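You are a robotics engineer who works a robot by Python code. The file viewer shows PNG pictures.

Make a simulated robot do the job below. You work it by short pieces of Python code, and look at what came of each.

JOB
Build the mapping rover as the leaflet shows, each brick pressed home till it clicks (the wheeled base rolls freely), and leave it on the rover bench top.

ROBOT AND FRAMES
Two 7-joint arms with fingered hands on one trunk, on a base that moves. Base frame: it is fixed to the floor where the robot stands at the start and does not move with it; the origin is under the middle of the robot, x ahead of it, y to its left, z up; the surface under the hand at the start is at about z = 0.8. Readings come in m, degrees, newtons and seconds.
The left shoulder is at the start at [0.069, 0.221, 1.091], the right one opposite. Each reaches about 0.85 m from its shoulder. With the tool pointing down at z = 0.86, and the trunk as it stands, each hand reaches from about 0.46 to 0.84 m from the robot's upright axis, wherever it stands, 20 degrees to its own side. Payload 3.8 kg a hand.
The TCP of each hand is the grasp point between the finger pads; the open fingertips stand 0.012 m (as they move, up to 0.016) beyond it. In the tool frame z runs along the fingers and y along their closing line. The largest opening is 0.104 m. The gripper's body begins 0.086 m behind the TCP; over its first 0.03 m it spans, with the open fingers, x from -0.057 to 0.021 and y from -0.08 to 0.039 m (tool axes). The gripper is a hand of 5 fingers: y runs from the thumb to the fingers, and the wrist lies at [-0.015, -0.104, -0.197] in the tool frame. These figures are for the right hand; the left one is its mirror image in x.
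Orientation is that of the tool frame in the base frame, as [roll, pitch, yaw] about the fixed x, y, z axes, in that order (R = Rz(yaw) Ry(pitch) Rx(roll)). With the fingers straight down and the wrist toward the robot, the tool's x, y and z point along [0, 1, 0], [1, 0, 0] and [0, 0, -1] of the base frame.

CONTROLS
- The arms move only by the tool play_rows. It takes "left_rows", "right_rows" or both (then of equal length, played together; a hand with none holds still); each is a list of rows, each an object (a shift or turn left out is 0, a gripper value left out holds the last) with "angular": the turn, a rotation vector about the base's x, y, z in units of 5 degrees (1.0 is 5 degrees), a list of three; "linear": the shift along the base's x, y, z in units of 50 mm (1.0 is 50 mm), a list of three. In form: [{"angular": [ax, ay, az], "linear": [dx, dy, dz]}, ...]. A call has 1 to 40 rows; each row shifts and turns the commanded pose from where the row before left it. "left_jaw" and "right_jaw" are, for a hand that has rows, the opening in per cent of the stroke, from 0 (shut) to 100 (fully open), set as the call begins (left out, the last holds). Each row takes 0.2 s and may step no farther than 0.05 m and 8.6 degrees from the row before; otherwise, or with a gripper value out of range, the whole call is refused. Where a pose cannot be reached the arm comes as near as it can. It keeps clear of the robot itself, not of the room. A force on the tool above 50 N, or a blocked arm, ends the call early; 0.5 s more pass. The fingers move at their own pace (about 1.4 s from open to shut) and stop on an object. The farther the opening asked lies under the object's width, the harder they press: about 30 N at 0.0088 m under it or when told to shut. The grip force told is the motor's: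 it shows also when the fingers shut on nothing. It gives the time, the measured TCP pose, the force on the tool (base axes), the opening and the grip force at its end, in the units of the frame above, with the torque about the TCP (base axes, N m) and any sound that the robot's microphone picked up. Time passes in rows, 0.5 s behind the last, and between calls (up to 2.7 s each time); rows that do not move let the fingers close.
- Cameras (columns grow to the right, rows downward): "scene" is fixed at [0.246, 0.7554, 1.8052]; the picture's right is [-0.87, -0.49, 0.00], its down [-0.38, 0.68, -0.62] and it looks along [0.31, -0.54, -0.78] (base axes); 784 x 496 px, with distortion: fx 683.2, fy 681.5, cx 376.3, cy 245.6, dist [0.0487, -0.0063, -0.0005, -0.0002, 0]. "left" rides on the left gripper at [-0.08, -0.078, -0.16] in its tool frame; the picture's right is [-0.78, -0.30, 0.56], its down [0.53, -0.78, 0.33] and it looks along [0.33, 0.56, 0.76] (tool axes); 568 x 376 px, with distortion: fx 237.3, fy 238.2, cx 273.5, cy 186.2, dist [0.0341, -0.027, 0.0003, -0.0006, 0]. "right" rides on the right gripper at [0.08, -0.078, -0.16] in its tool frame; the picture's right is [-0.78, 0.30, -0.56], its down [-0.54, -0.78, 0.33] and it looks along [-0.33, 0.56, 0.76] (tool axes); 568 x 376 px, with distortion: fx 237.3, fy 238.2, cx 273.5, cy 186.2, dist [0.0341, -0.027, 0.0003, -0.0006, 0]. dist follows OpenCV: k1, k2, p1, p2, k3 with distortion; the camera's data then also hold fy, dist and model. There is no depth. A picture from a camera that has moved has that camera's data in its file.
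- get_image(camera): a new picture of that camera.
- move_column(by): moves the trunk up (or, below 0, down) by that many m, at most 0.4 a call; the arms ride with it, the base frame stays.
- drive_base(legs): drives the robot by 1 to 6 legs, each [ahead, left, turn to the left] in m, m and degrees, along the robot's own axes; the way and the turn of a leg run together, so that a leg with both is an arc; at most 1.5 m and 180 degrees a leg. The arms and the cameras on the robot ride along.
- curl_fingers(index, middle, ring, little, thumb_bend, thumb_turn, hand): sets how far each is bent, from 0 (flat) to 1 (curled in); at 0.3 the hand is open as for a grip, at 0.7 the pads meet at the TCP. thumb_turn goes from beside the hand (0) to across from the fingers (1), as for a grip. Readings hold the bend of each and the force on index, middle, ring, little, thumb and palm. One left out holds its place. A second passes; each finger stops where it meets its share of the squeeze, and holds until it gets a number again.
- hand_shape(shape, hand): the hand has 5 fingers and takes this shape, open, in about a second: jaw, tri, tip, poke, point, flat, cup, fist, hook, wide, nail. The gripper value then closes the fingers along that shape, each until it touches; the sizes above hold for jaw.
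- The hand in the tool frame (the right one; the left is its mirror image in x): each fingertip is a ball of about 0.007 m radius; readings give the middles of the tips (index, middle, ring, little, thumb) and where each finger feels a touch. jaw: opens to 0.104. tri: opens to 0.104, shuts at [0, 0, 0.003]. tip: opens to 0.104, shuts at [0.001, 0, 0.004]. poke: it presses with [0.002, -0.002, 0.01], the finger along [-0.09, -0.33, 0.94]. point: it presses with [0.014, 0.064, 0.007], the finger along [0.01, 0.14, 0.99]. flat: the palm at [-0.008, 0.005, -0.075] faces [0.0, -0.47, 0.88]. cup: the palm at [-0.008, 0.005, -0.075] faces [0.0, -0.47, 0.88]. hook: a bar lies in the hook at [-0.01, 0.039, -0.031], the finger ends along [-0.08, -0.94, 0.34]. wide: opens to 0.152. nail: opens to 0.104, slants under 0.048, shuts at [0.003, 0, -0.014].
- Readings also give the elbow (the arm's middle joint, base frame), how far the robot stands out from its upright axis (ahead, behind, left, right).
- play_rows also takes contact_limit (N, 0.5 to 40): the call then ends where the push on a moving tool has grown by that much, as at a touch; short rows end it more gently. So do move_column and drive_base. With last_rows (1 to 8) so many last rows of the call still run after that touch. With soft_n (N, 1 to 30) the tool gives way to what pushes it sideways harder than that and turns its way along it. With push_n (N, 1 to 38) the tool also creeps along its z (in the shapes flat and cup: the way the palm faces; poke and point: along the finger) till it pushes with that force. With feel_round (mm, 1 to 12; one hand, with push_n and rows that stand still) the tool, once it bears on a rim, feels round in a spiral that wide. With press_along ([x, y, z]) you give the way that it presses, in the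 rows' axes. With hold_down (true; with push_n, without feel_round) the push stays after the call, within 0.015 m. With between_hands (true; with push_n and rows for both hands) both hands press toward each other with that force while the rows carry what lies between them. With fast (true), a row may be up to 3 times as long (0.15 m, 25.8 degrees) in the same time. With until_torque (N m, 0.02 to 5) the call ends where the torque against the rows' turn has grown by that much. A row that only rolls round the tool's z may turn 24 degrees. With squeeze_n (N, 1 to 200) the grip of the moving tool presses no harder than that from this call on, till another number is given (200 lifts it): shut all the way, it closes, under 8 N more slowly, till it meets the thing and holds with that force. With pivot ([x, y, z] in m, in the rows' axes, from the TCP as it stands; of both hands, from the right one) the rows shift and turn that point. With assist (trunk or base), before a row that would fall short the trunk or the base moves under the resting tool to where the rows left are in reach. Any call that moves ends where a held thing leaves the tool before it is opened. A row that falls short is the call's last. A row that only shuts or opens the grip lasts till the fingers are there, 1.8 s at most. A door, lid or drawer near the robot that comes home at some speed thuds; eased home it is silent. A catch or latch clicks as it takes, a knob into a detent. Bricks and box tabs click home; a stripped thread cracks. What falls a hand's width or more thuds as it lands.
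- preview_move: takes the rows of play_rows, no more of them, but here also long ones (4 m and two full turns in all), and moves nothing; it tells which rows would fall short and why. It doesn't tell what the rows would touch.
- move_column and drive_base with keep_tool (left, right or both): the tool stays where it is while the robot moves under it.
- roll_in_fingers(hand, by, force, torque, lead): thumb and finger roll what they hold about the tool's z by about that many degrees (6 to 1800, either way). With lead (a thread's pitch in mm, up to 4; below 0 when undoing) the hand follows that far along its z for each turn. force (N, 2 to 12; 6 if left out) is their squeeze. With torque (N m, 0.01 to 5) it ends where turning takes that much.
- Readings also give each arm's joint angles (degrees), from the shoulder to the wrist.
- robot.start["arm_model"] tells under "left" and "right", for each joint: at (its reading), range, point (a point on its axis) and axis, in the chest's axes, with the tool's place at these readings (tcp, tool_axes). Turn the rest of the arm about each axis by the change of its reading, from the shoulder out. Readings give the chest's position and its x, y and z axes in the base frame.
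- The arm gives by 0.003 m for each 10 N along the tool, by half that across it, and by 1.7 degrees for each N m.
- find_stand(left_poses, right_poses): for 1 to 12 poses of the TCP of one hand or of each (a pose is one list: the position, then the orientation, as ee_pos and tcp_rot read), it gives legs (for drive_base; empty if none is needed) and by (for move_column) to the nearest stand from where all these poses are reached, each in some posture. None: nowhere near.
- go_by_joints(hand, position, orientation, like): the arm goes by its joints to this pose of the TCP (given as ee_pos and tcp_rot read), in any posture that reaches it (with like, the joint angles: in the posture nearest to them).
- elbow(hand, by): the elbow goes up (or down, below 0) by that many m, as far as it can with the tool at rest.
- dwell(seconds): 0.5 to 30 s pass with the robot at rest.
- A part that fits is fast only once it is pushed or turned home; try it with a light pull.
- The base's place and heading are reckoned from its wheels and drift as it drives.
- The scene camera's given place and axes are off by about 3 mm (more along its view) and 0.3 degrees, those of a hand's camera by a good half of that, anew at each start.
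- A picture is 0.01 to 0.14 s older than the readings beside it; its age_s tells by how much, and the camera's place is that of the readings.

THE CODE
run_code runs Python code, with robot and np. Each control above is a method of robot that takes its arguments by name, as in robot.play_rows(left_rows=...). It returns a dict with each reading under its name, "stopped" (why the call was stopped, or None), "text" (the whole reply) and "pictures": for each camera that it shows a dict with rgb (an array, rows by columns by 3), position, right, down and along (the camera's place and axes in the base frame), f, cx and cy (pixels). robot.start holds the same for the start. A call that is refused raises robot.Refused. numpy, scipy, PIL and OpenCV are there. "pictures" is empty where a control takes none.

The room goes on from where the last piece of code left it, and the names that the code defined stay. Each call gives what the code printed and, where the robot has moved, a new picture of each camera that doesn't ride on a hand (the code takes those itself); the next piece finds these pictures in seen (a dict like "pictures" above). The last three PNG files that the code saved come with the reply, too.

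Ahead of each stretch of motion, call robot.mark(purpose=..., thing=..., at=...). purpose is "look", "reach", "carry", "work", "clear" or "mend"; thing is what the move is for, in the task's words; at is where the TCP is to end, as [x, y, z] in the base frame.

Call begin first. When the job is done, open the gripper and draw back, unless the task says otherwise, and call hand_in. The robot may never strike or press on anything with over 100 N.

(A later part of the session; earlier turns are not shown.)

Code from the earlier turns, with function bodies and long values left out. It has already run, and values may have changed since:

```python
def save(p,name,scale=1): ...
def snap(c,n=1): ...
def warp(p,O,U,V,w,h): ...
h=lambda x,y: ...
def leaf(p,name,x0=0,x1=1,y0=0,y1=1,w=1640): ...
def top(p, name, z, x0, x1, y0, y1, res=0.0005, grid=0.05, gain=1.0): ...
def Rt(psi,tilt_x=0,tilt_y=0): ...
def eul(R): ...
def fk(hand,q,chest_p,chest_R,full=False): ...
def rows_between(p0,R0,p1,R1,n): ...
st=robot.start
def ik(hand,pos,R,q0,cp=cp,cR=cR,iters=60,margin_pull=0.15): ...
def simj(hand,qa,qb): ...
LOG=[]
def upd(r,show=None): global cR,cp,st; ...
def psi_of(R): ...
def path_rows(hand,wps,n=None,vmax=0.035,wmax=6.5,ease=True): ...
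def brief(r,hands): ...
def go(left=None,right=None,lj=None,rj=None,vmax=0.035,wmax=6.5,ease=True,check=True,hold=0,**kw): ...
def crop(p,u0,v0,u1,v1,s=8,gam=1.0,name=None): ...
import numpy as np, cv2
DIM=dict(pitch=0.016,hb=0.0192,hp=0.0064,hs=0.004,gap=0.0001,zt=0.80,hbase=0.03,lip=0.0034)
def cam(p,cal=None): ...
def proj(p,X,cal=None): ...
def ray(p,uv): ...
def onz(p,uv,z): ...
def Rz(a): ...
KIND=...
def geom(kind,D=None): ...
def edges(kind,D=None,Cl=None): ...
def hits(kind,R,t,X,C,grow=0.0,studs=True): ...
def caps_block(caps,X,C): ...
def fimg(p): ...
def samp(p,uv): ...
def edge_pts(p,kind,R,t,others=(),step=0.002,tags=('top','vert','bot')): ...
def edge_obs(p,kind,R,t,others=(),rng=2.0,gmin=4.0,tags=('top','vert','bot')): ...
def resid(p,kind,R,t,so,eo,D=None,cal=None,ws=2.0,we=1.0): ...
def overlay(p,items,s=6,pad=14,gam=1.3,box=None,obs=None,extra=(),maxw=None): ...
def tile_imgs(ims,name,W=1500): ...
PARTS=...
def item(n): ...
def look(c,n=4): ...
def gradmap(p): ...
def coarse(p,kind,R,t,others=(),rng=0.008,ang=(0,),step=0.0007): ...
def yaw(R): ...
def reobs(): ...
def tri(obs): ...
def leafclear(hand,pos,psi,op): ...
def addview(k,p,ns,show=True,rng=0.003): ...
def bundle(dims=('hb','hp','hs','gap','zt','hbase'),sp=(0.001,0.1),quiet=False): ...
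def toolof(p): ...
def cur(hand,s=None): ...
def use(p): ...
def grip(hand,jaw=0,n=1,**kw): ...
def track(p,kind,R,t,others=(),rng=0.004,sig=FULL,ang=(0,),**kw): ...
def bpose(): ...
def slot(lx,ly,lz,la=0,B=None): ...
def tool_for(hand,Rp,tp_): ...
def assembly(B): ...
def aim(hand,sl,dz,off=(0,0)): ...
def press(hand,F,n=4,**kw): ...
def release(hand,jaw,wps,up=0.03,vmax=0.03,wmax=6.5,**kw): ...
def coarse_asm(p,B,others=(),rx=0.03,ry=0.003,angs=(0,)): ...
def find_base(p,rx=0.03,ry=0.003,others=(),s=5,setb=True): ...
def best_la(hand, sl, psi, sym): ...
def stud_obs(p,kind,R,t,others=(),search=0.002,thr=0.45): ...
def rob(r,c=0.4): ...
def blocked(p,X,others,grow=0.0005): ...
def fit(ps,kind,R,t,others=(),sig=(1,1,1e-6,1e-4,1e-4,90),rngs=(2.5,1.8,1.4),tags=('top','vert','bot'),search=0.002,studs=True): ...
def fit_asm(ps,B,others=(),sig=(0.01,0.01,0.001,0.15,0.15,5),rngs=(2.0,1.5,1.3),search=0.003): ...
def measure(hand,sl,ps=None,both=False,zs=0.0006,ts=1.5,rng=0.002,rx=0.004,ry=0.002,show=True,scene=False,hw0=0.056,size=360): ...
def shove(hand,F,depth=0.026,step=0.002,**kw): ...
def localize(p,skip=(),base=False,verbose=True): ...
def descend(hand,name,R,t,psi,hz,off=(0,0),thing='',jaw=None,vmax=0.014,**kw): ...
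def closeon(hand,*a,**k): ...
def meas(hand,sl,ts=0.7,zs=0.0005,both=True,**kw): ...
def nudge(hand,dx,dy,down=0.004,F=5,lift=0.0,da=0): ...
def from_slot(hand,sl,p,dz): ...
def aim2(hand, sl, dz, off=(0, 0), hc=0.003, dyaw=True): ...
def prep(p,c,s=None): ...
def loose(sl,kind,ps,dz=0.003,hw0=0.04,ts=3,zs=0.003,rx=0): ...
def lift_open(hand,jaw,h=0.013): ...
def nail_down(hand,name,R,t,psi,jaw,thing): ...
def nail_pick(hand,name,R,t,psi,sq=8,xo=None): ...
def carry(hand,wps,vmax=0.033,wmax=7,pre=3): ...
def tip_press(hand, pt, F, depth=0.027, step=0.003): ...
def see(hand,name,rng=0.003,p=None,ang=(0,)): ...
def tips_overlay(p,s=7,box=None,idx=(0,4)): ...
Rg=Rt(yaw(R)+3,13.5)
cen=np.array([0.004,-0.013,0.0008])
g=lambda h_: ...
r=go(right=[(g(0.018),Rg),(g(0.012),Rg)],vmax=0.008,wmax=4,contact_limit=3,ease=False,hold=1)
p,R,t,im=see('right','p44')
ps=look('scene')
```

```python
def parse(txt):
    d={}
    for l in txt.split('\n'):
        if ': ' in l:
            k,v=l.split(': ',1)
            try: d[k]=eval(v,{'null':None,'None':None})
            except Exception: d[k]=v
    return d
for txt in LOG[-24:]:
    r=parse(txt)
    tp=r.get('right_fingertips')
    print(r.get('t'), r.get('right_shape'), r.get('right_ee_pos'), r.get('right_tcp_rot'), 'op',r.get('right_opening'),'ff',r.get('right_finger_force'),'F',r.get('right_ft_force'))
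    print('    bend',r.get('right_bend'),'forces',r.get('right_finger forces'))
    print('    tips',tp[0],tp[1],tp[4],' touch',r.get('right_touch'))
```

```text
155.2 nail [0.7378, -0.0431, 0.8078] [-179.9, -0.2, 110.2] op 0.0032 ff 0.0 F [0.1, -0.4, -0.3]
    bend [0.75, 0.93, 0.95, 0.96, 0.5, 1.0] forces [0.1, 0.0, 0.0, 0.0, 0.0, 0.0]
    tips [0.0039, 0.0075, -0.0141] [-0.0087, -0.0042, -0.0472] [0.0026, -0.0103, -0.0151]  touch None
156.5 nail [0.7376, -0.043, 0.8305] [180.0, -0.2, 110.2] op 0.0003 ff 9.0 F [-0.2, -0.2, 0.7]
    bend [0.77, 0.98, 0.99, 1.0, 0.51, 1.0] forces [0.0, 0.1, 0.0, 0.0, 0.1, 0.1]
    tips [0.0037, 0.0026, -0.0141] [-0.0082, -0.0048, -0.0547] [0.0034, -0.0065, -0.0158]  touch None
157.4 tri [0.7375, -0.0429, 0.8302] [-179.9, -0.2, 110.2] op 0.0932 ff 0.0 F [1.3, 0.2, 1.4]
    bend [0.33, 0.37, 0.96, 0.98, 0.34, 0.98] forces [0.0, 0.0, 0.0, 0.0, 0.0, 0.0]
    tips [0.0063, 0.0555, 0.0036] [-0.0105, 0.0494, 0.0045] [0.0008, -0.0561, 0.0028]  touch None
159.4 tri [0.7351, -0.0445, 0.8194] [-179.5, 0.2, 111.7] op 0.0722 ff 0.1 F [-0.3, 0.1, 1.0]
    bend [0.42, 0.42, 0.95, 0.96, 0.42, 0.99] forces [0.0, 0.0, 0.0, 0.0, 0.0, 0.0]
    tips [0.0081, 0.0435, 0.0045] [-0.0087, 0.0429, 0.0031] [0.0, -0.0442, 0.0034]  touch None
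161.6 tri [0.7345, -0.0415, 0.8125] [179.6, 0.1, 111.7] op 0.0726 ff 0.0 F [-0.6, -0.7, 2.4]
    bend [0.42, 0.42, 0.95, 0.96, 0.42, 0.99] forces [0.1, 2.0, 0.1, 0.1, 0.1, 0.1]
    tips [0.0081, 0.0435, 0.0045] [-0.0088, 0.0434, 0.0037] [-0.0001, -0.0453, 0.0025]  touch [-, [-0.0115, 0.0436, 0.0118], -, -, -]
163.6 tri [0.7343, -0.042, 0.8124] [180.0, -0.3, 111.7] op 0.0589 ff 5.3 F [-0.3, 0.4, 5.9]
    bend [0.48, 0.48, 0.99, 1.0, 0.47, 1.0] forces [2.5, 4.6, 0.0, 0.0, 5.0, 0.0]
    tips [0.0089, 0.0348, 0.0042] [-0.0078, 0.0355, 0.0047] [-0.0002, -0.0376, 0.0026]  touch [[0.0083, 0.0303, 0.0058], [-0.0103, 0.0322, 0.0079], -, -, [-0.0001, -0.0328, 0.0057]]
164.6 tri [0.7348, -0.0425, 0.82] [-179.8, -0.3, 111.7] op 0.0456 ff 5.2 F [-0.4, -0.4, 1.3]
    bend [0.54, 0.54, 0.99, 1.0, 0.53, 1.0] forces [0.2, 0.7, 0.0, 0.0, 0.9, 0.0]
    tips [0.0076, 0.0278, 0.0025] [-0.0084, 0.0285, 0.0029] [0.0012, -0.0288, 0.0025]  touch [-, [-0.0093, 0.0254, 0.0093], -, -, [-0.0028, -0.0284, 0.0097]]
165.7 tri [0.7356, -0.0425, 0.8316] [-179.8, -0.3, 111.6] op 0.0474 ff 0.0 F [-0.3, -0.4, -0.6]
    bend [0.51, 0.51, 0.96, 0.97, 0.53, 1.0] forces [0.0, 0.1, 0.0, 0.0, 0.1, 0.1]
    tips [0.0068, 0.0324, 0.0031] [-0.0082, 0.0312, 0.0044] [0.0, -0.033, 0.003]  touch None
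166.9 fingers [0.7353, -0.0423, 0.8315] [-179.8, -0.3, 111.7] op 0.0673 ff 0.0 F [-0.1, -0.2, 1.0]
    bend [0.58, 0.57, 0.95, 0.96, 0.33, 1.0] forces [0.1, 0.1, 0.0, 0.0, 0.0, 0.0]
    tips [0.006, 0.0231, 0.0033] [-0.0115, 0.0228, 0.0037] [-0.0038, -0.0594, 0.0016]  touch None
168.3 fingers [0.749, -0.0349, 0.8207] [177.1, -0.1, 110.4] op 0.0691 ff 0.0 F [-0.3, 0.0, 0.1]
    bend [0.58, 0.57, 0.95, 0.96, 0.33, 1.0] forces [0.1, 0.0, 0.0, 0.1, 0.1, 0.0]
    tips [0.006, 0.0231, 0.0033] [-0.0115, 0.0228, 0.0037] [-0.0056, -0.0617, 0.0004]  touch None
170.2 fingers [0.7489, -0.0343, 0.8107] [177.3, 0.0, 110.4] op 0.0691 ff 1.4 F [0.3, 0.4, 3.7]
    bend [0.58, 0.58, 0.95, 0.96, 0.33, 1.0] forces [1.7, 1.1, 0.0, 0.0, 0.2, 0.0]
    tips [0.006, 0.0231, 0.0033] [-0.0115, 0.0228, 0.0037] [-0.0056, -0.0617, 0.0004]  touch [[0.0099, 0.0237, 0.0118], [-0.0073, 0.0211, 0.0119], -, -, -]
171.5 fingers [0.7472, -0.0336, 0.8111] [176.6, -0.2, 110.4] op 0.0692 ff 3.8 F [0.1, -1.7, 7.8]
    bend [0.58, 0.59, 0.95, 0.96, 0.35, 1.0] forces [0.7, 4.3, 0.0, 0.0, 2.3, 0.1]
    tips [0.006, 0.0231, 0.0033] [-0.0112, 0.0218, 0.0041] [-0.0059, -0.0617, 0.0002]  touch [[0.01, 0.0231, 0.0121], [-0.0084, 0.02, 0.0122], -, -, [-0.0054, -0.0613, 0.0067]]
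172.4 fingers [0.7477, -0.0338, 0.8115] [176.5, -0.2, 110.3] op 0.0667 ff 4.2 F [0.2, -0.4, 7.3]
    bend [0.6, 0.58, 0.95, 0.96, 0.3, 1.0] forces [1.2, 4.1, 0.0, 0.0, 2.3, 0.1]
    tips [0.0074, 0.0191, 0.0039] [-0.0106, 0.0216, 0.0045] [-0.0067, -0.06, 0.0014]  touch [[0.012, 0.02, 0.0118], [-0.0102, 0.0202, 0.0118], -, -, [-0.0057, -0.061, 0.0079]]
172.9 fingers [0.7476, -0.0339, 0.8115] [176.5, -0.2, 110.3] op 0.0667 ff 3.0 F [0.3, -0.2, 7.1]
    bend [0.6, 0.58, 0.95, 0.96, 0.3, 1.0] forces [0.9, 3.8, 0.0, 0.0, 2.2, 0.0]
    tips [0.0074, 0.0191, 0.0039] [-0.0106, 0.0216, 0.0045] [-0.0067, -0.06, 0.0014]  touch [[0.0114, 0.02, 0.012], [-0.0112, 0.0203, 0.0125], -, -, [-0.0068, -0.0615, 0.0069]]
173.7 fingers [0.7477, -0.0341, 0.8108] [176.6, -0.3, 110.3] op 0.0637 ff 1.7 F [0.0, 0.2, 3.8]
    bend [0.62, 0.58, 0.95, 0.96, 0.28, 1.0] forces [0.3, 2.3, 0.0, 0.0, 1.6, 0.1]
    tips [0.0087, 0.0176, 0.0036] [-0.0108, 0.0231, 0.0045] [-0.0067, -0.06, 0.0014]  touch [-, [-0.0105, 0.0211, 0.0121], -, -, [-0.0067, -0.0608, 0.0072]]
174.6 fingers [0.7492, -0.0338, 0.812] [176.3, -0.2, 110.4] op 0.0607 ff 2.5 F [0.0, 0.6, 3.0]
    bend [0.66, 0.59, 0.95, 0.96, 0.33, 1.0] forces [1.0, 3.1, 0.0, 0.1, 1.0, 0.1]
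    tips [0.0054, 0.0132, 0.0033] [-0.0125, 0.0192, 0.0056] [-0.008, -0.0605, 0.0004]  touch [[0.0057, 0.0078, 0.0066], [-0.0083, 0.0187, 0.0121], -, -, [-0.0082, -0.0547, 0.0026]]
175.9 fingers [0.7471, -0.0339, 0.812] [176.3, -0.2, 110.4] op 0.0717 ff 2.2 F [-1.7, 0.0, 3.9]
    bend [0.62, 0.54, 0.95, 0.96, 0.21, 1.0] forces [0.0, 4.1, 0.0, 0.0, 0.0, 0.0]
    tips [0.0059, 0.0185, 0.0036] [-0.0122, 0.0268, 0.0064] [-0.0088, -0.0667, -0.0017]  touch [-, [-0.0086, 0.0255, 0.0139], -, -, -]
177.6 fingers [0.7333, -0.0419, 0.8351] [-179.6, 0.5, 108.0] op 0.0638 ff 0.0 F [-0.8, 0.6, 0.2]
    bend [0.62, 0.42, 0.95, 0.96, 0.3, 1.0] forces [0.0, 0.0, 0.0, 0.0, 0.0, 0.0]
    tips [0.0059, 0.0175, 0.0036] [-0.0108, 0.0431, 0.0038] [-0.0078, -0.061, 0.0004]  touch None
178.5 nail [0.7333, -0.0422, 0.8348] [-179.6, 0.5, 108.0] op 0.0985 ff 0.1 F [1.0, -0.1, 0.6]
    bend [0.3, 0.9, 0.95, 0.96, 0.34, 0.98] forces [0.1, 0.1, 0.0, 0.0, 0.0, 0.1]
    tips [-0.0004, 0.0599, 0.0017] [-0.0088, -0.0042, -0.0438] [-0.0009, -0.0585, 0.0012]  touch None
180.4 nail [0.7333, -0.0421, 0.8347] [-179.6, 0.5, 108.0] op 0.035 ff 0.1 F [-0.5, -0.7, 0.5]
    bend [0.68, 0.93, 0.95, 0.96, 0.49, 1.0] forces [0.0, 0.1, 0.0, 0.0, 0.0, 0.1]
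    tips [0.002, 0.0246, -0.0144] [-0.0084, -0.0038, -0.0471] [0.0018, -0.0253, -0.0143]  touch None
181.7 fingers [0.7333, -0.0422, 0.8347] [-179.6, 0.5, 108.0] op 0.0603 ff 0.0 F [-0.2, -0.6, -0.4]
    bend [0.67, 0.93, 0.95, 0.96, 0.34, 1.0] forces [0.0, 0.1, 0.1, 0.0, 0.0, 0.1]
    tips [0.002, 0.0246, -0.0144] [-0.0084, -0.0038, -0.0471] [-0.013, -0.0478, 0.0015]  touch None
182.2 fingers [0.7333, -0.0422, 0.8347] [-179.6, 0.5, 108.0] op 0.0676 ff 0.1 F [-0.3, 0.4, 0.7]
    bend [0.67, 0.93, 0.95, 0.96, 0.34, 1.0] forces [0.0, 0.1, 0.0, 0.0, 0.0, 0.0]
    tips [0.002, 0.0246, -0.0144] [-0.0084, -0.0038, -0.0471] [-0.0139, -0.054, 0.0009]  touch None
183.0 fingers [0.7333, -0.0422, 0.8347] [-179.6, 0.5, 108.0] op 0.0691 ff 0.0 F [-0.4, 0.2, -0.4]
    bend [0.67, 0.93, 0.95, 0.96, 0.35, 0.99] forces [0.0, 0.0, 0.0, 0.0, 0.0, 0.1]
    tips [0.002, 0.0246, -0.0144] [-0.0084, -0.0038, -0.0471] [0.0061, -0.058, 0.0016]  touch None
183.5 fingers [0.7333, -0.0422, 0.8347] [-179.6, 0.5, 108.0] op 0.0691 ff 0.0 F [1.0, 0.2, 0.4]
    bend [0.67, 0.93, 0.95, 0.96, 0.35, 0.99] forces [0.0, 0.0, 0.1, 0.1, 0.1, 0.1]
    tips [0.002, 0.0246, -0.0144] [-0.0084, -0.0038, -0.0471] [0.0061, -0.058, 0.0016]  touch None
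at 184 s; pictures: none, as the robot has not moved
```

```python
seen_=set()
for txt in LOG:
    r=parse(txt)
    for h in ('left','right'):
        if r.get(h+'_shape') in ('nail','tip'):
            tp=r.get(h+'_fingertips')
            key=(h,str(tp[0]),str(tp[4]))
            if key in seen_: continue
            seen_.add(key)
            print(r.get('t'),h,r.get(h+'_shape'),'op',r.get(h+'_opening'),'z',r.get(h+'_ee_pos')[2],'bend',r.get(h+'_bend')[0],r.get(h+'_bend')[4],'tips',tp[0],tp[4],'touch',r.get(h+'_touch'), 'ff',r.get(h+'_finger forces'))
```

```text
100.0 left nail op 0.0983 z 0.8288 bend 0.3 0.34 tips [-0.0004, 0.0594, 0.0026] [0.0, -0.0592, 0.0023] touch None ff [0.1, 0.0, 0.1, 0.1, 0.0, 0.1]
101.9 left nail op 0.0437 z 0.8287 bend 0.63 0.41 tips [-0.0002, 0.0287, -0.0147] [-0.0009, -0.0291, -0.0151] touch None ff [0.1, 0.0, 0.0, 0.0, 0.1, 0.1]
104.8 left nail op 0.0444 z 0.792 bend 0.63 0.4 tips [-0.0002, 0.0287, -0.0147] [-0.0012, -0.0293, -0.0146] touch [[-0.0054, 0.0266, -0.0066], -, -, -, [0.0011, -0.0248, -0.0067]] ff [0.7, 0.1, 0.0, 0.0, 0.4, 0.1]
106.9 left nail op 0.0271 z 0.7941 bend 0.71 0.5 tips [-0.0021, 0.0199, -0.014] [-0.0016, -0.0223, -0.0152] touch [[0.0002, 0.0149, -0.0099], -, -, -, [-0.0005, -0.0171, -0.0099]] ff [8.3, 0.0, 0.0, 0.1, 8.6, 0.1]
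114.5 left nail op 0.0416 z 0.8608 bend 0.64 0.42 tips [-0.0018, 0.0279, -0.0142] [-0.0006, -0.0291, -0.0154] touch None ff [0.0, 0.1, 0.1, 0.1, 0.0, 0.1]
116.8 left nail op 0.0 z 0.8605 bend 0.76 0.51 tips [-0.0042, 0.0055, -0.0126] [-0.0021, -0.0081, -0.0136] touch None ff [0.0, 0.0, 0.0, 0.0, 0.0, 0.1]
119.1 left nail op 0.0 z 0.8506 bend 0.77 0.5 tips [-0.0038, 0.0029, -0.0154] [-0.0026, -0.0068, -0.0158] touch None ff [0.0, 0.1, 0.1, 0.0, 0.1, 0.0]
122.9 left nail op 0.0 z 0.8897 bend 0.77 0.5 tips [-0.0036, 0.0023, -0.0142] [-0.002, -0.0075, -0.0158] touch None ff [0.0, 0.0, 0.1, 0.0, 0.0, 0.1]
123.8 right nail op 0.097 z 0.8489 bend 0.3 0.34 tips [0.0016, 0.0582, 0.0031] [0.0002, -0.0583, 0.0018] touch None ff [0.0, 0.1, 0.0, 0.0, 0.0, 0.0]
127.2 right nail op 0.044 z 0.809 bend 0.62 0.41 tips [0.0015, 0.0292, -0.0144] [0.0006, -0.0288, -0.0144] touch None ff [0.1, 0.0, 0.0, 0.0, 0.1, 0.0]
128.9 right nail op 0.0439 z 0.7928 bend 0.63 0.4 tips [0.0015, 0.0292, -0.0144] [0.0009, -0.0304, -0.0151] touch [[0.0045, 0.0248, -0.0072], -, -, -, -] ff [1.9, 0.1, 0.1, 0.0, 0.1, 0.0]
131.2 right nail op 0.0262 z 0.7936 bend 0.71 0.5 tips [0.0038, 0.0195, -0.0147] [0.0028, -0.0217, -0.0153] touch [[0.0005, 0.0155, -0.01], -, -, -, [0.0, -0.0166, -0.0087]] ff [8.3, 0.0, 0.0, 0.0, 8.7, 0.1]
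135.4 right nail op 0.0257 z 0.8566 bend 0.71 0.5 tips [0.0025, 0.0197, -0.013] [0.0028, -0.0217, -0.0153] touch [[0.0, 0.0153, -0.0085], -, -, -, [0.0004, -0.0164, -0.0092]] ff [7.5, 0.1, 0.0, 0.0, 7.5, 0.0]
136.3 right nail op 0.0253 z 0.8538 bend 0.71 0.5 tips [0.0025, 0.0197, -0.013] [0.0005, -0.0219, -0.0138] touch [[-0.0017, 0.0147, -0.009], -, -, -, [-0.002, -0.0175, -0.0094]] ff [8.3, 0.0, 0.0, 0.1, 8.4, 0.0]
138.4 right nail op 0.0253 z 0.8481 bend 0.71 0.5 tips [0.0025, 0.0197, -0.013] [0.0017, -0.0217, -0.0155] touch [[-0.0007, 0.0151, -0.0093], -, -, -, [0.0, -0.0174, -0.009]] ff [8.7, 0.0, 0.1, 0.0, 8.9, 0.0]
140.4 right nail op 0.0381 z 0.8617 bend 0.64 0.44 tips [0.0008, 0.0262, -0.0129] [0.0025, -0.0265, -0.0157] touch None ff [0.0, 0.1, 0.0, 0.0, 0.0, 0.0]
141.7 right nail op 0.0102 z 0.8605 bend 0.75 0.5 tips [0.004, 0.0094, -0.0128] [0.0023, -0.0162, -0.0145] touch None ff [0.0, 0.1, 0.0, 0.0, 0.0, 0.1]
144.2 right nail op 0.0 z 0.8493 bend 0.77 0.5 tips [0.0038, 0.0029, -0.0146] [0.0018, -0.0069, -0.0154] touch None ff [0.0, 0.0, 0.0, 0.0, 0.0, 0.1]
148.4 right nail op 0.0722 z 0.8271 bend 0.42 0.42 tips [-0.0005, 0.0435, 0.0043] [-0.0003, -0.0438, 0.0034] touch None ff [0.0, 0.1, 0.0, 0.0, 0.1, 0.0]
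150.5 right nail op 0.0215 z 0.8098 bend 0.72 0.5 tips [0.0034, 0.018, -0.014] [0.0021, -0.0179, -0.0148] touch None ff [0.0, 0.1, 0.0, 0.0, 0.0, 0.0]
152.6 right nail op 0.0214 z 0.8018 bend 0.72 0.5 tips [0.0034, 0.018, -0.014] [0.0024, -0.019, -0.0151] touch [[-0.0018, 0.0215, -0.0081], -, -, -, -] ff [1.2, 0.0, 0.0, 0.1, 0.1, 0.0]
154.1 right nail op 0.0162 z 0.8012 bend 0.73 0.5 tips [0.003, 0.0154, -0.0126] [0.0019, -0.0157, -0.015] touch [[0.0036, 0.011, -0.0069], -, -, -, [0.0052, -0.0106, -0.0075]] ff [6.9, 0.0, 0.1, 0.1, 8.7, 0.1]
155.2 right nail op 0.0032 z 0.8078 bend 0.75 0.5 tips [0.0039, 0.0075, -0.0141] [0.0026, -0.0103, -0.0151] touch None ff [0.1, 0.0, 0.0, 0.0, 0.0, 0.0]
156.5 right nail op 0.0003 z 0.8305 bend 0.77 0.51 tips [0.0037, 0.0026, -0.0141] [0.0034, -0.0065, -0.0158] touch None ff [0.0, 0.1, 0.0, 0.0, 0.1, 0.1]
178.5 right nail op 0.0985 z 0.8348 bend 0.3 0.34 tips [-0.0004, 0.0599, 0.0017] [-0.0009, -0.0585, 0.0012] touch None ff [0.1, 0.1, 0.0, 0.0, 0.0, 0.1]
180.4 right nail op 0.035 z 0.8347 bend 0.68 0.49 tips [0.002, 0.0246, -0.0144] [0.0018, -0.0253, -0.0143] touch None ff [0.0, 0.1, 0.0, 0.0, 0.0, 0.1]
at 184 s; pictures: none, as the robot has not moved
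```

```python
robot.mark(purpose='reach',thing='grey 4x4 plate',at=[0.739,-0.042,0.806])
r=robot.move_column(by=-0.05,keep_tool='both'); upd(r); brief(r,['left','right'])
print(r['text'])
p,R,t,im=see('right','p44')
print(t,yaw(R))
Rg=Rt(yaw(R)+3,13.5); cen=np.array([0.004,-0.013,0.0008]); g=lambda h:t+np.array([0,0,h])-Rg@cen
print(g(0.012),g(0))
```

```text
t=185.0 stopped=None
 left pos [0.4965, 0.2769, 0.8896] rot [-179.5, -0.1, -2.2] psi -92.2 F [-0.6, -0.1, 0.0] T [0.05, -0.02, 0.0] open 0.0 grip 7.6 ff [0.1, 0.0, 0.0, 0.1, 0.0, 0.0]
   tips [[-0.0036, 0.0023, -0.0142], [0.0081, -0.0018, -0.0589], [-0.002, -0.0075, -0.0158]] q [63, 56, -24, 97, 103, -103, -58]
 right pos [0.7339, -0.0414, 0.8358] rot [-179.6, 0.5, 108.0] psi 18.0 F [0.1, 0.4, 0.3] T [0.02, -0.01, 0.0] open 0.0692 grip 0.0 ff [0.1, 0.0, 0.1, 0.1, 0.0, 0.0]
   tips [[0.002, 0.0246, -0.0144], [-0.0084, -0.0038, -0.0471], [0.0061, -0.058, 0.0016]] q [101, 17, -82, 59, 66, -60, 27]
t: 185.0
left_ee_pos: [0.4965, 0.2769, 0.8896]
left_tcp_rot: [-179.5, -0.1, -2.2]
left_ft_force: [-0.6, -0.1, 0.0]
left_torque: [0.05, -0.02, 0.0]
left_opening: 0.0
left_finger_force: 7.6
left_shape: nail
left_bend: [0.77, 1.0, 1.0, 1.0, 0.5, 1.0]
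left_finger forces: [0.1, 0.0, 0.0, 0.1, 0.0, 0.0]
left_fingertips: [[-0.0036, 0.0023, -0.0142], [0.0081, -0.0018, -0.0589], [0.0251, -0.0052, -0.0652], [0.0373, -0.0054, -0.0696], [-0.002, -0.0075, -0.0158]]
left_joint angles: [62.9, 56.3, -23.6, 96.6, 103.1, -102.6, -58.2]
left_elbow: [0.2301, 0.4556, 0.9376]
right_ee_pos: [0.7339, -0.0414, 0.8358]
right_tcp_rot: [-179.6, 0.5, 108.0]
right_ft_force: [0.1, 0.4, 0.3]
right_torque: [0.02, -0.01, 0.0]
right_opening: 0.0692
right_finger_force: 0.0
right_shape: fingers
right_bend: [0.67, 0.93, 0.95, 0.96, 0.35, 0.99]
right_finger forces: [0.1, 0.0, 0.1, 0.1, 0.0, 0.0]
right_fingertips: [[0.002, 0.0246, -0.0144], [-0.0084, -0.0038, -0.0471], [-0.0253, -0.0073, -0.0562], [-0.0358, -0.0086, -0.0613], [0.0061, -0.058, 0.0016]]
right_joint angles: [101.2, 17.4, -81.6, 59.3, 66.5, -60.5, 27.0]
right_elbow: [0.3757, -0.2798, 1.0158]
trunk travel left (down, up): [-0.127, 0.329]
robot x, y, heading: [0.0001, -0.001, -0.2]
stands out: [0.797, 0.316, 0.533, 0.353]
chest position: [0.0483, -0.0001, 1.0484]
chest axes: [[0.9613, 0.0, -0.2755], [0.0, 1.0, -0.0001], [0.2755, 0.0001, 0.9613]]
loc ['blue'] [-1.43 -0.61  0.1  -0.04  0.1  -0.01] sd [0.33 0.34 0.53]
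p44 shift [-0.2  0.1] -0.1 (0.08, [12], [92]) in tool [-3.2 -7.  34.3] psi 18.0
[ 0.72767935 -0.04767388  0.80191544] 23.628826005708213
[ 0.74093912 -0.04550016  0.81165854] [ 0.74093912 -0.04550016  0.79965854]
at 185 s; pictures: scene
```

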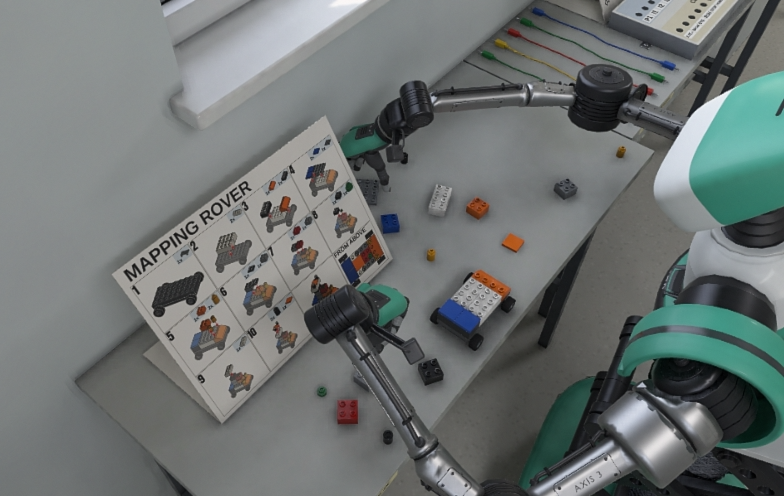

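```python
try: print(leafclear('right',g(0),yaw(R)+3,0.07))
except Exception as e: print(e)
robot.mark(purpose='reach',thing='grey 4x4 plate',at=[float(x) for x in g(0)])
r=go(right=[(g(0.011),Rg)],vmax=0.012,wmax=4)
p,R,t,im=see('right','p44')
tp=np.array(st['right_fingertips']); Pt,Rtool=None,None
print(toolof(p))
save(p,'r.png',2)
tile_imgs([im,tips_overlay(p)],'o.png')
```

```text
[-188.8, -185.3, -179.7, -175.6, -178.2, -161.9, -125.2, -0.9]
t=186.9 stopped=None
 right pos [0.7397, -0.0455, 0.8089] rot [-166.8, -0.1, 116.6] psi 26.6 F [-0.1, 0.4, 0.1] T [-0.01, 0.03, -0.04] open 0.0692 grip 0.1 ff [0.0, 0.0, 0.1, 0.0, 0.0, 0.0]
   tips [[0.002, 0.0246, -0.0144], [-0.0084, -0.0038, -0.0471], [0.0061, -0.058, 0.0016]] q [104, -6, -77, 13, 80, -67, -8]
  >> right joints allow a turn about the tool's z of: [30.0, 0.0]
loc ['blue'] [-0.31  0.05 -0.48  0.01  0.01  0.01] sd [0.32 0.32 0.49]
p44 shift [ 0.2 -0.2] -0.3 (0.12, [11], [60]) in tool [ 4.  -8.9 10.1] psi 26.6
(array([ 0.73974149, -0.04659944,  0.80972855]), array([[-0.4478545 ,  0.87060589, -0.20364609],
       [ 0.8941058 ,  0.43580752, -0.10318248],
       [-0.00108078, -0.22829189, -0.97359214]]))
at 187 s; pictures: scene, r.png, o.png
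```

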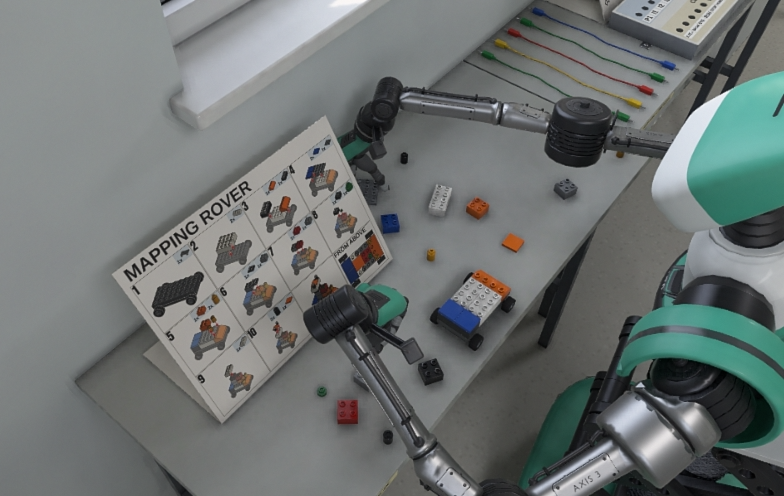

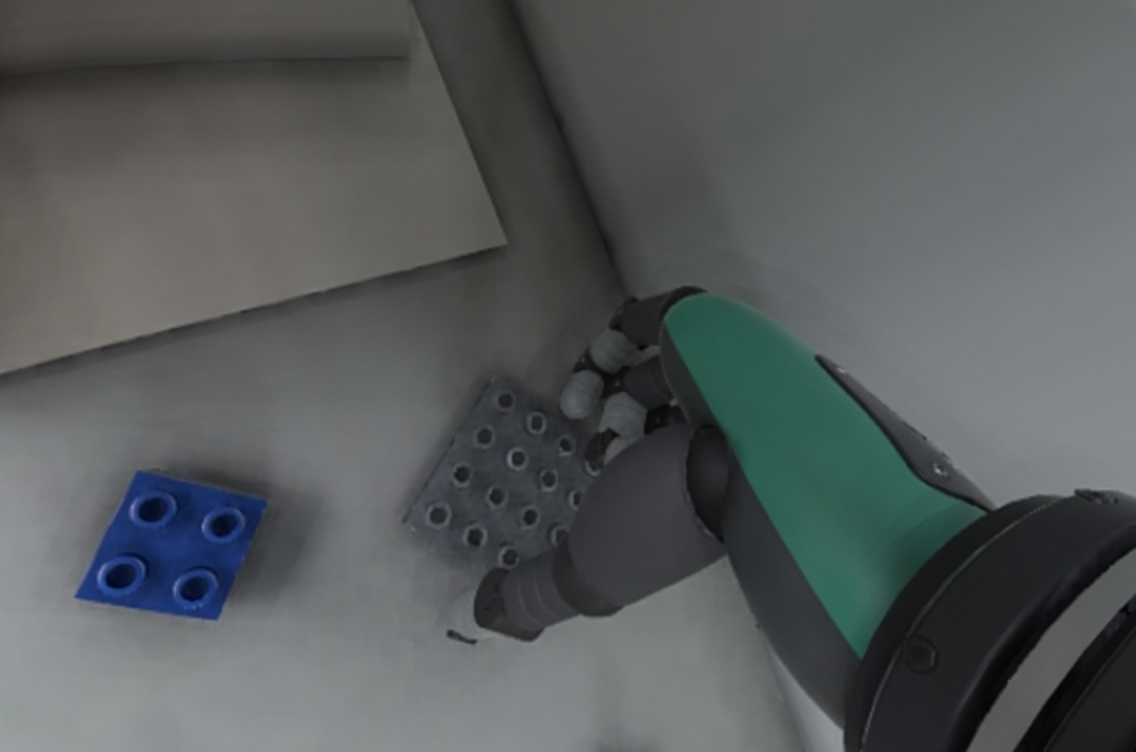

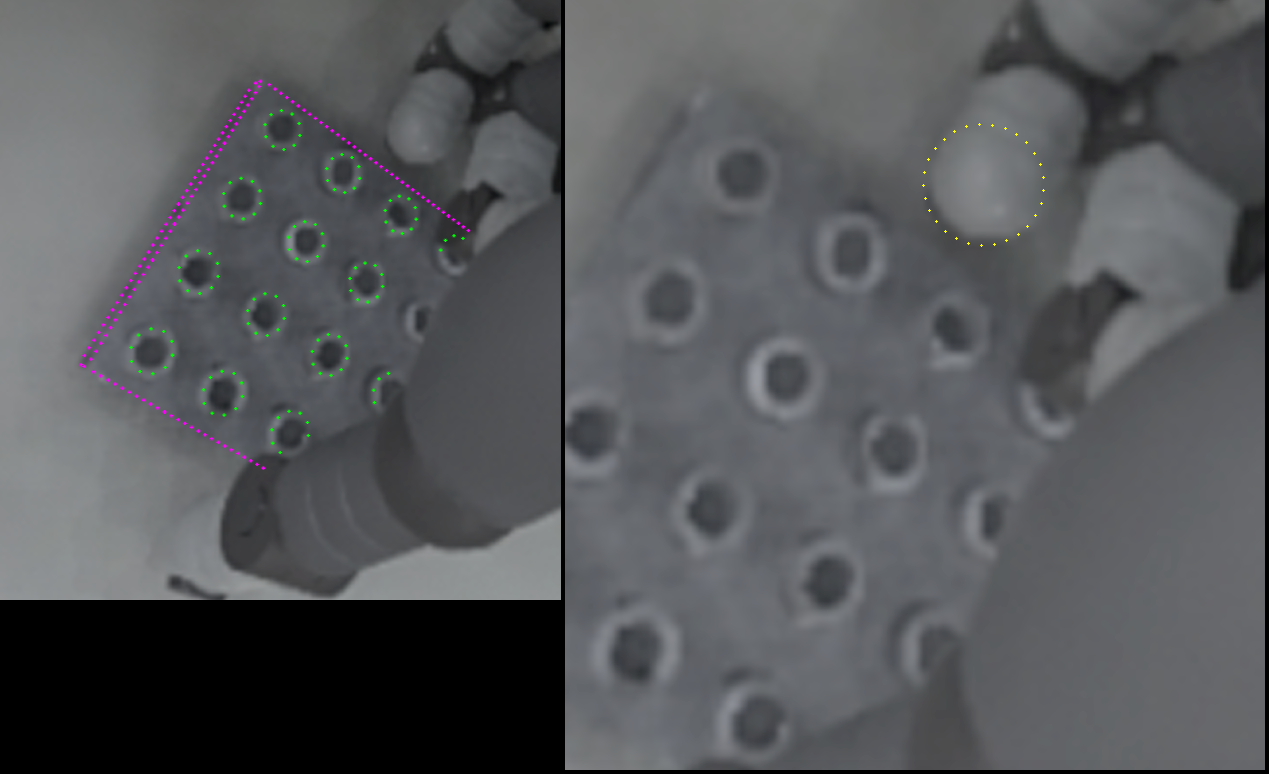

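```python
Rg=Rt(yaw(R)+3,12.2); cen=np.array([0.004,-0.0125,0.0008]); g=lambda h:t+np.array([0,0,h])-Rg@cen
print(g(0), cur('right')[0])
r=go(right=[(g(0.004),Rg),(g(-0.003),Rg)],vmax=0.004,wmax=2,ease=False,contact_limit=2.5,squeeze_n=8)
print(parse(r['text']).get('right_touch'))
p,R,t,im=see('right','p44')
save(p,'r.png',2)
tile_imgs([im,tips_overlay(p)],'o.png')
```

```text
[ 0.74100842 -0.04605951  0.80005581] [ 0.73974149 -0.04659944  0.80972855]
t=188.8 stopped=stopped in row 4 (right hand): the force on the tool changed by as much as was asked; the commanded pose now lies on the row's line, as far along as the tool got
 right pos [0.7438, -0.044, 0.7996] rot [-167.6, -0.2, 116.7] psi 26.7 F [1.1, 0.3, 2.5] T [0.07, -0.02, 0.02] open 0.0692 grip 0.9 ff [2.5, 0.0, 0.0, 0.0, 0.0, 0.0]
   tips [[0.0022, 0.024, -0.0139], [-0.0084, -0.0038, -0.0471], [0.0094, -0.0577, 0.0011]] q [104, -4, -85, 16, 88, -64, -7]
  >> right_touch: [[0.0049, 0.0298, -0.0069], -, -, -, -]
  >> right joints allow a turn about the tool's z of: [40.0, 0.0]
  >> stopped in row 4 (right hand): the force on the tool changed by as much as was asked; the commanded pose now lies on the row's line, as far along as the tool got
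[[0.0049, 0.0298, -0.0069], -, -, -, -]
loc ['blue'] [-0.35  0.06 -0.78  0.01  0.   -0.02] sd [0.31 0.3  0.44]
p44 shift [0.1 0.1] -0.0 (0.08, [9], [70]) in tool [  4.3 -14.9   0.8] psi 26.7
at 189 s; pictures: scene, r.png, o.png
```

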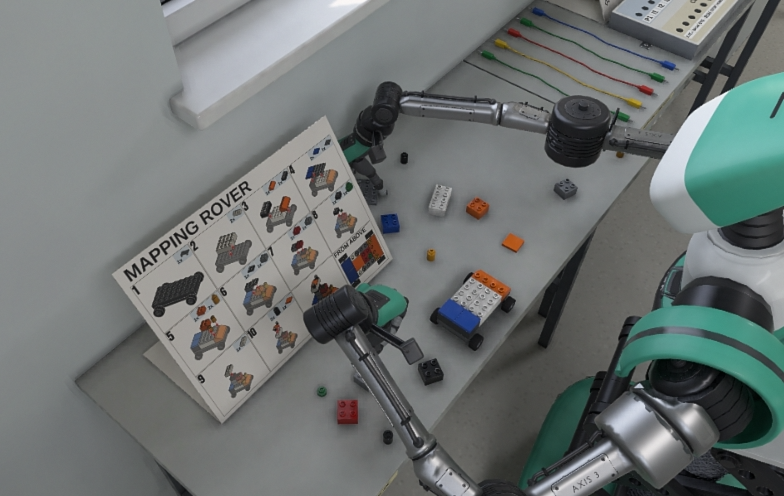

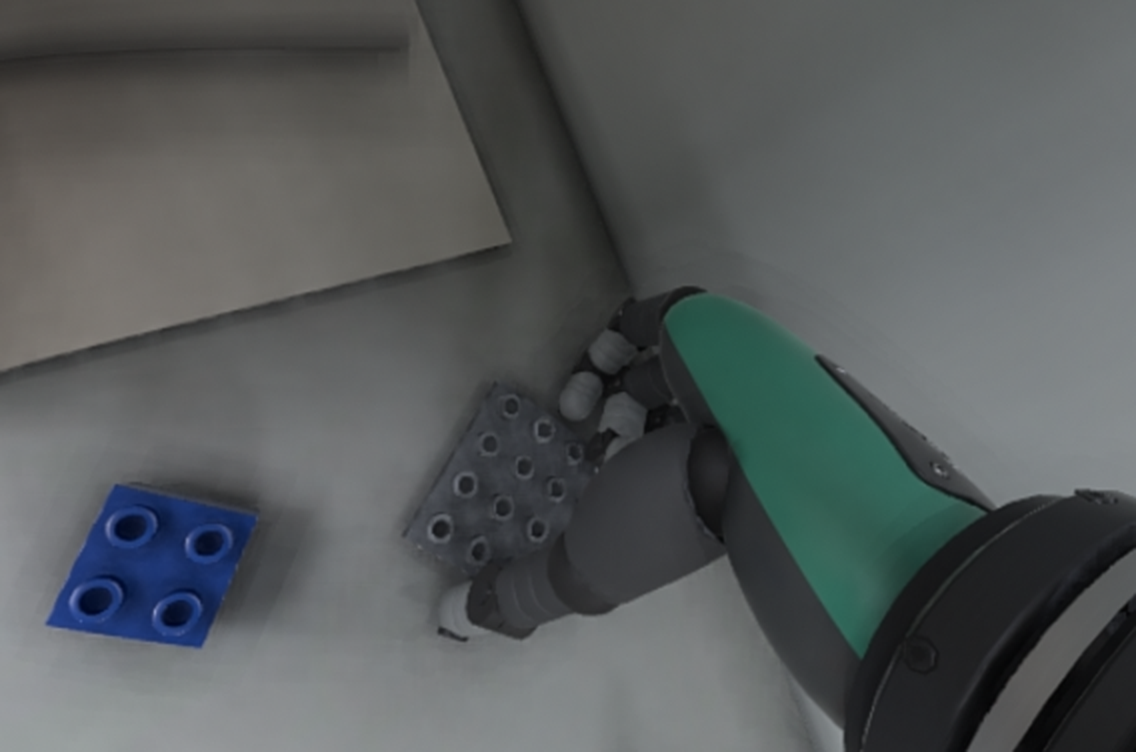

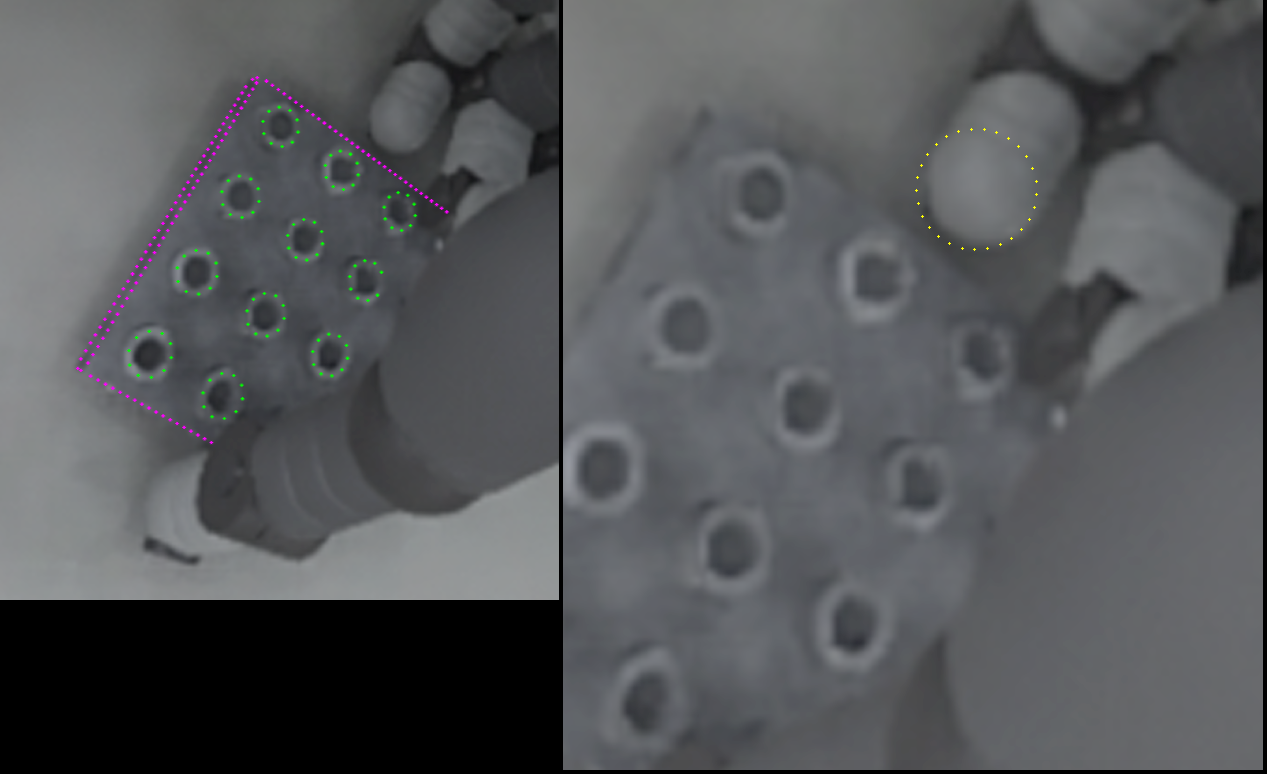

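```python
r=robot.curl_fingers(hand='right',thumb_bend=0.5); upd(r); brief(r,['right'])
d=parse(r['text']); print(d.get('right_touch'), d.get('right_bend'))
p,R,t,im=see('right','p44')
save(p,'r.png',2)
tile_imgs([im,tips_overlay(p)],'o.png')
```

```text
t=189.9 stopped=None
 right pos [0.744, -0.044, 0.7996] rot [-167.6, -0.1, 116.7] psi 26.7 F [-0.5, -0.4, 1.3] T [0.03, -0.01, -0.03] open 0.0651 grip 0.8 ff [1.4, 0.1, 0.0, 0.0, 0.0, 0.0]
   tips [[0.0022, 0.024, -0.0139], [-0.0084, -0.0038, -0.0471], [0.0066, -0.0545, 0.0032]] q [104, -5, -86, 14, 88, -64, -8]
  >> left_mean force: [0.12, 0.11, -0.07]
  >> right_mean force: [0.12, 0.14, 1.55]
  >> right_touch: [[0.005, 0.0294, -0.0072], -, -, -, -]
[[0.005, 0.0294, -0.0072], -, -, -, -] [0.68, 0.93, 0.95, 0.96, 0.35, 1.0]
loc ['blue'] [-0.43 -0.01 -0.74  0.01  0.01 -0.02] sd [0.31 0.3  0.44]
p44 shift [3.  0.8] 0.7 (0.07, [10], [63]) in tool [  3.7 -12.3   0.3] psi 26.7
at 190 s; pictures: scene, r.png, o.png
```

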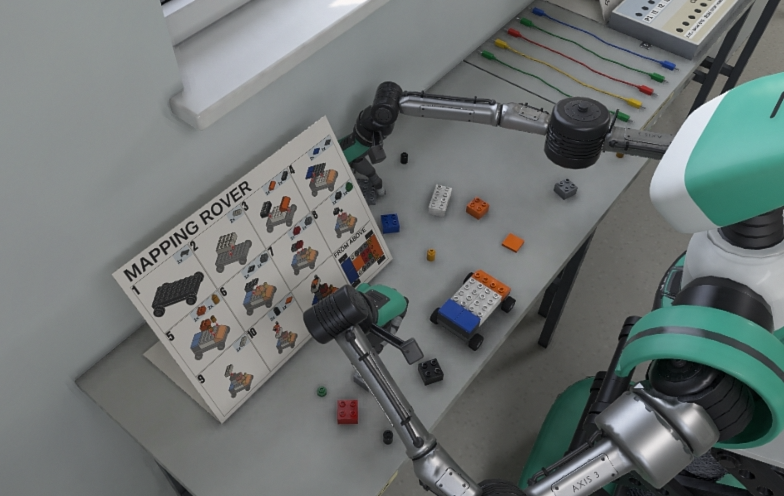

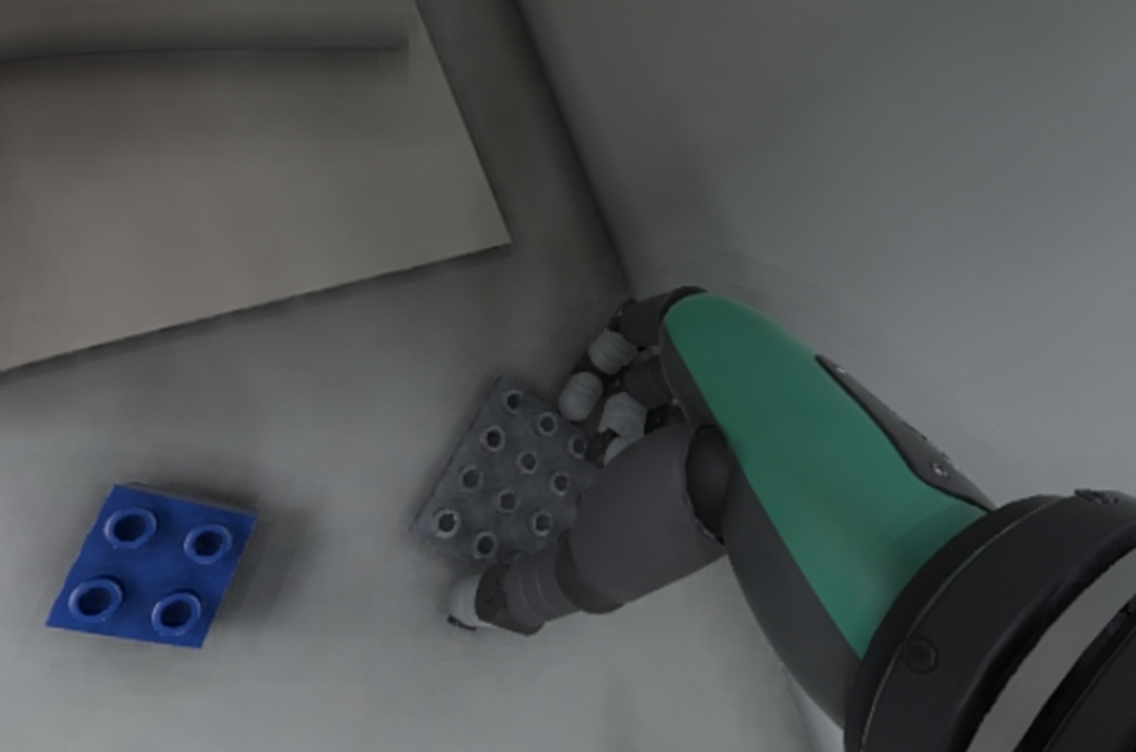

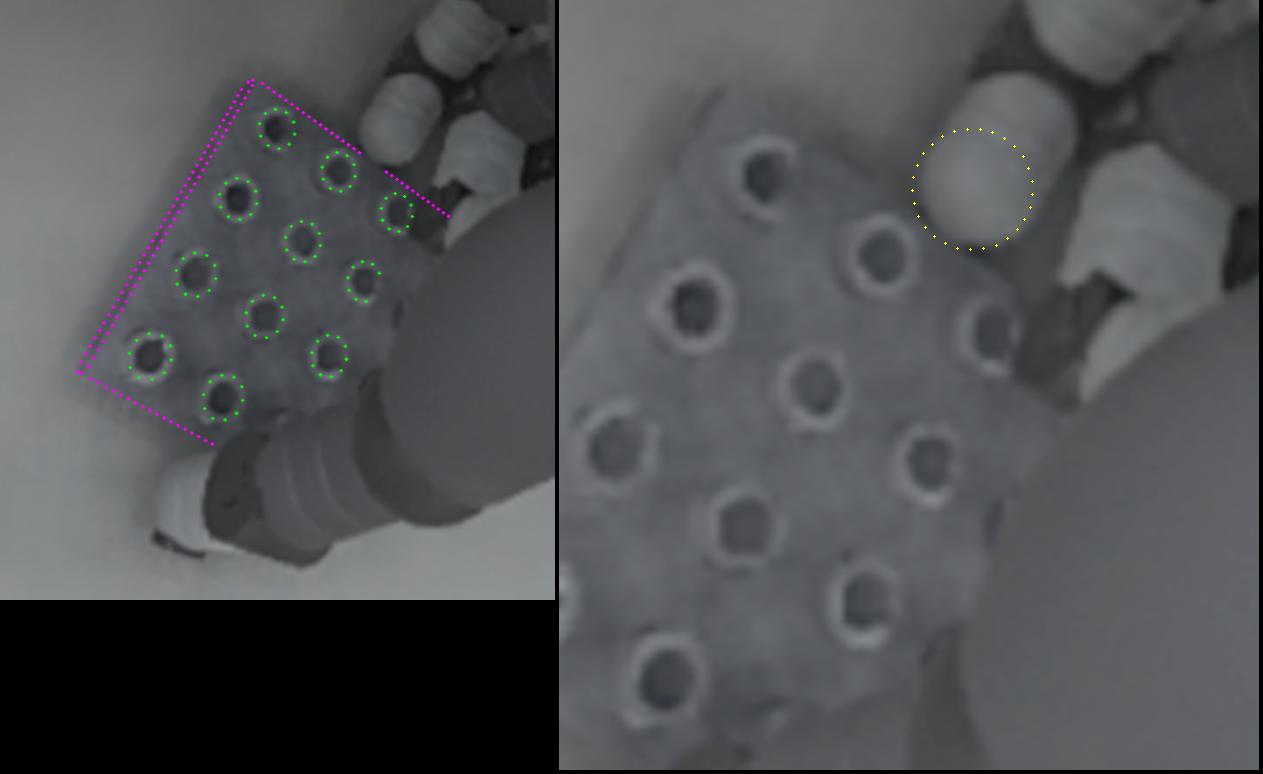

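```python
r=robot.play_rows(right_rows=[{'linear':[0,0,0]}],squeeze_n=12); upd(r); brief(r,['right'])
d=parse(r['text']); print(d.get('right_touch'), d.get('right_bend'))
if d['right_finger forces'][4]<3:
    r=robot.curl_fingers(hand='right',thumb_bend=0.6); upd(r); brief(r,['right'])
    d=parse(r['text']); print(d.get('right_touch'), d.get('right_bend'))
p,R,t,im=see('right','p44')
save(p,'r.png',2)
tile_imgs([im,tips_overlay(p)],'o.png')
```

```text
t=190.2 stopped=None
 right pos [0.7441, -0.044, 0.7996] rot [-167.6, -0.1, 116.7] psi 26.7 F [-0.7, -0.2, 1.4] T [0.0, -0.02, 0.02] open 0.0652 grip 0.3 ff [1.5, 0.0, 0.0, 0.1, 0.1, 0.0]
   tips [[0.0022, 0.024, -0.0139], [-0.0084, -0.0038, -0.0471], [0.0057, -0.0546, 0.0033]] q [104, -5, -86, 14, 88, -64, -8]
  >> left_mean force: [0.42, 0.11, -0.24]
  >> right_mean force: [0.45, -0.49, 1.32]
  >> right_touch: [[0.0045, 0.0294, -0.0068], -, -, -, -]
  >> right joints allow a turn about the tool's z of: [40.0, 0.0]
[[0.0045, 0.0294, -0.0068], -, -, -, -] [0.68, 0.93, 0.95, 0.96, 0.33, 0.99]
t=191.5 stopped=None
 right pos [0.742, -0.045, 0.8007] rot [-167.3, -0.1, 116.8] psi 26.8 F [-0.8, -2.1, 5.1] T [-0.01, 0.16, 0.11] open 0.0596 grip 5.6 ff [4.1, 0.0, 0.0, 0.1, 7.1, 0.1]
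   tips [[0.0009, 0.0274, -0.0127], [-0.0084, -0.0038, -0.0471], [0.0086, -0.0449, 0.0045]] q [104, -5, -86, 14, 88, -65, -8]
  >> left_mean force: [-0.08, 0.12, -0.17]
  >> right_mean force: [-0.85, -0.73, 2.63]
  >> right_touch: [[0.0008, 0.023, -0.0088], -, -, -, [0.0082, -0.0413, 0.0073]]
[[0.0008, 0.023, -0.0088], -, -, -, [0.0082, -0.0413, 0.0073]] [0.64, 0.93, 0.95, 0.96, 0.33, 0.97]
loc ['blue'] [-0.31 -0.34 -0.62 -0.01  0.01 -0.  ] sd [0.31 0.3  0.45]
p44 shift [5.9 2.2] -2.1 (0.13, [11], [59]) in tool [ 4.3 -6.8  1.4] psi 26.8
at 191 s; pictures: scene, r.png, o.png
```

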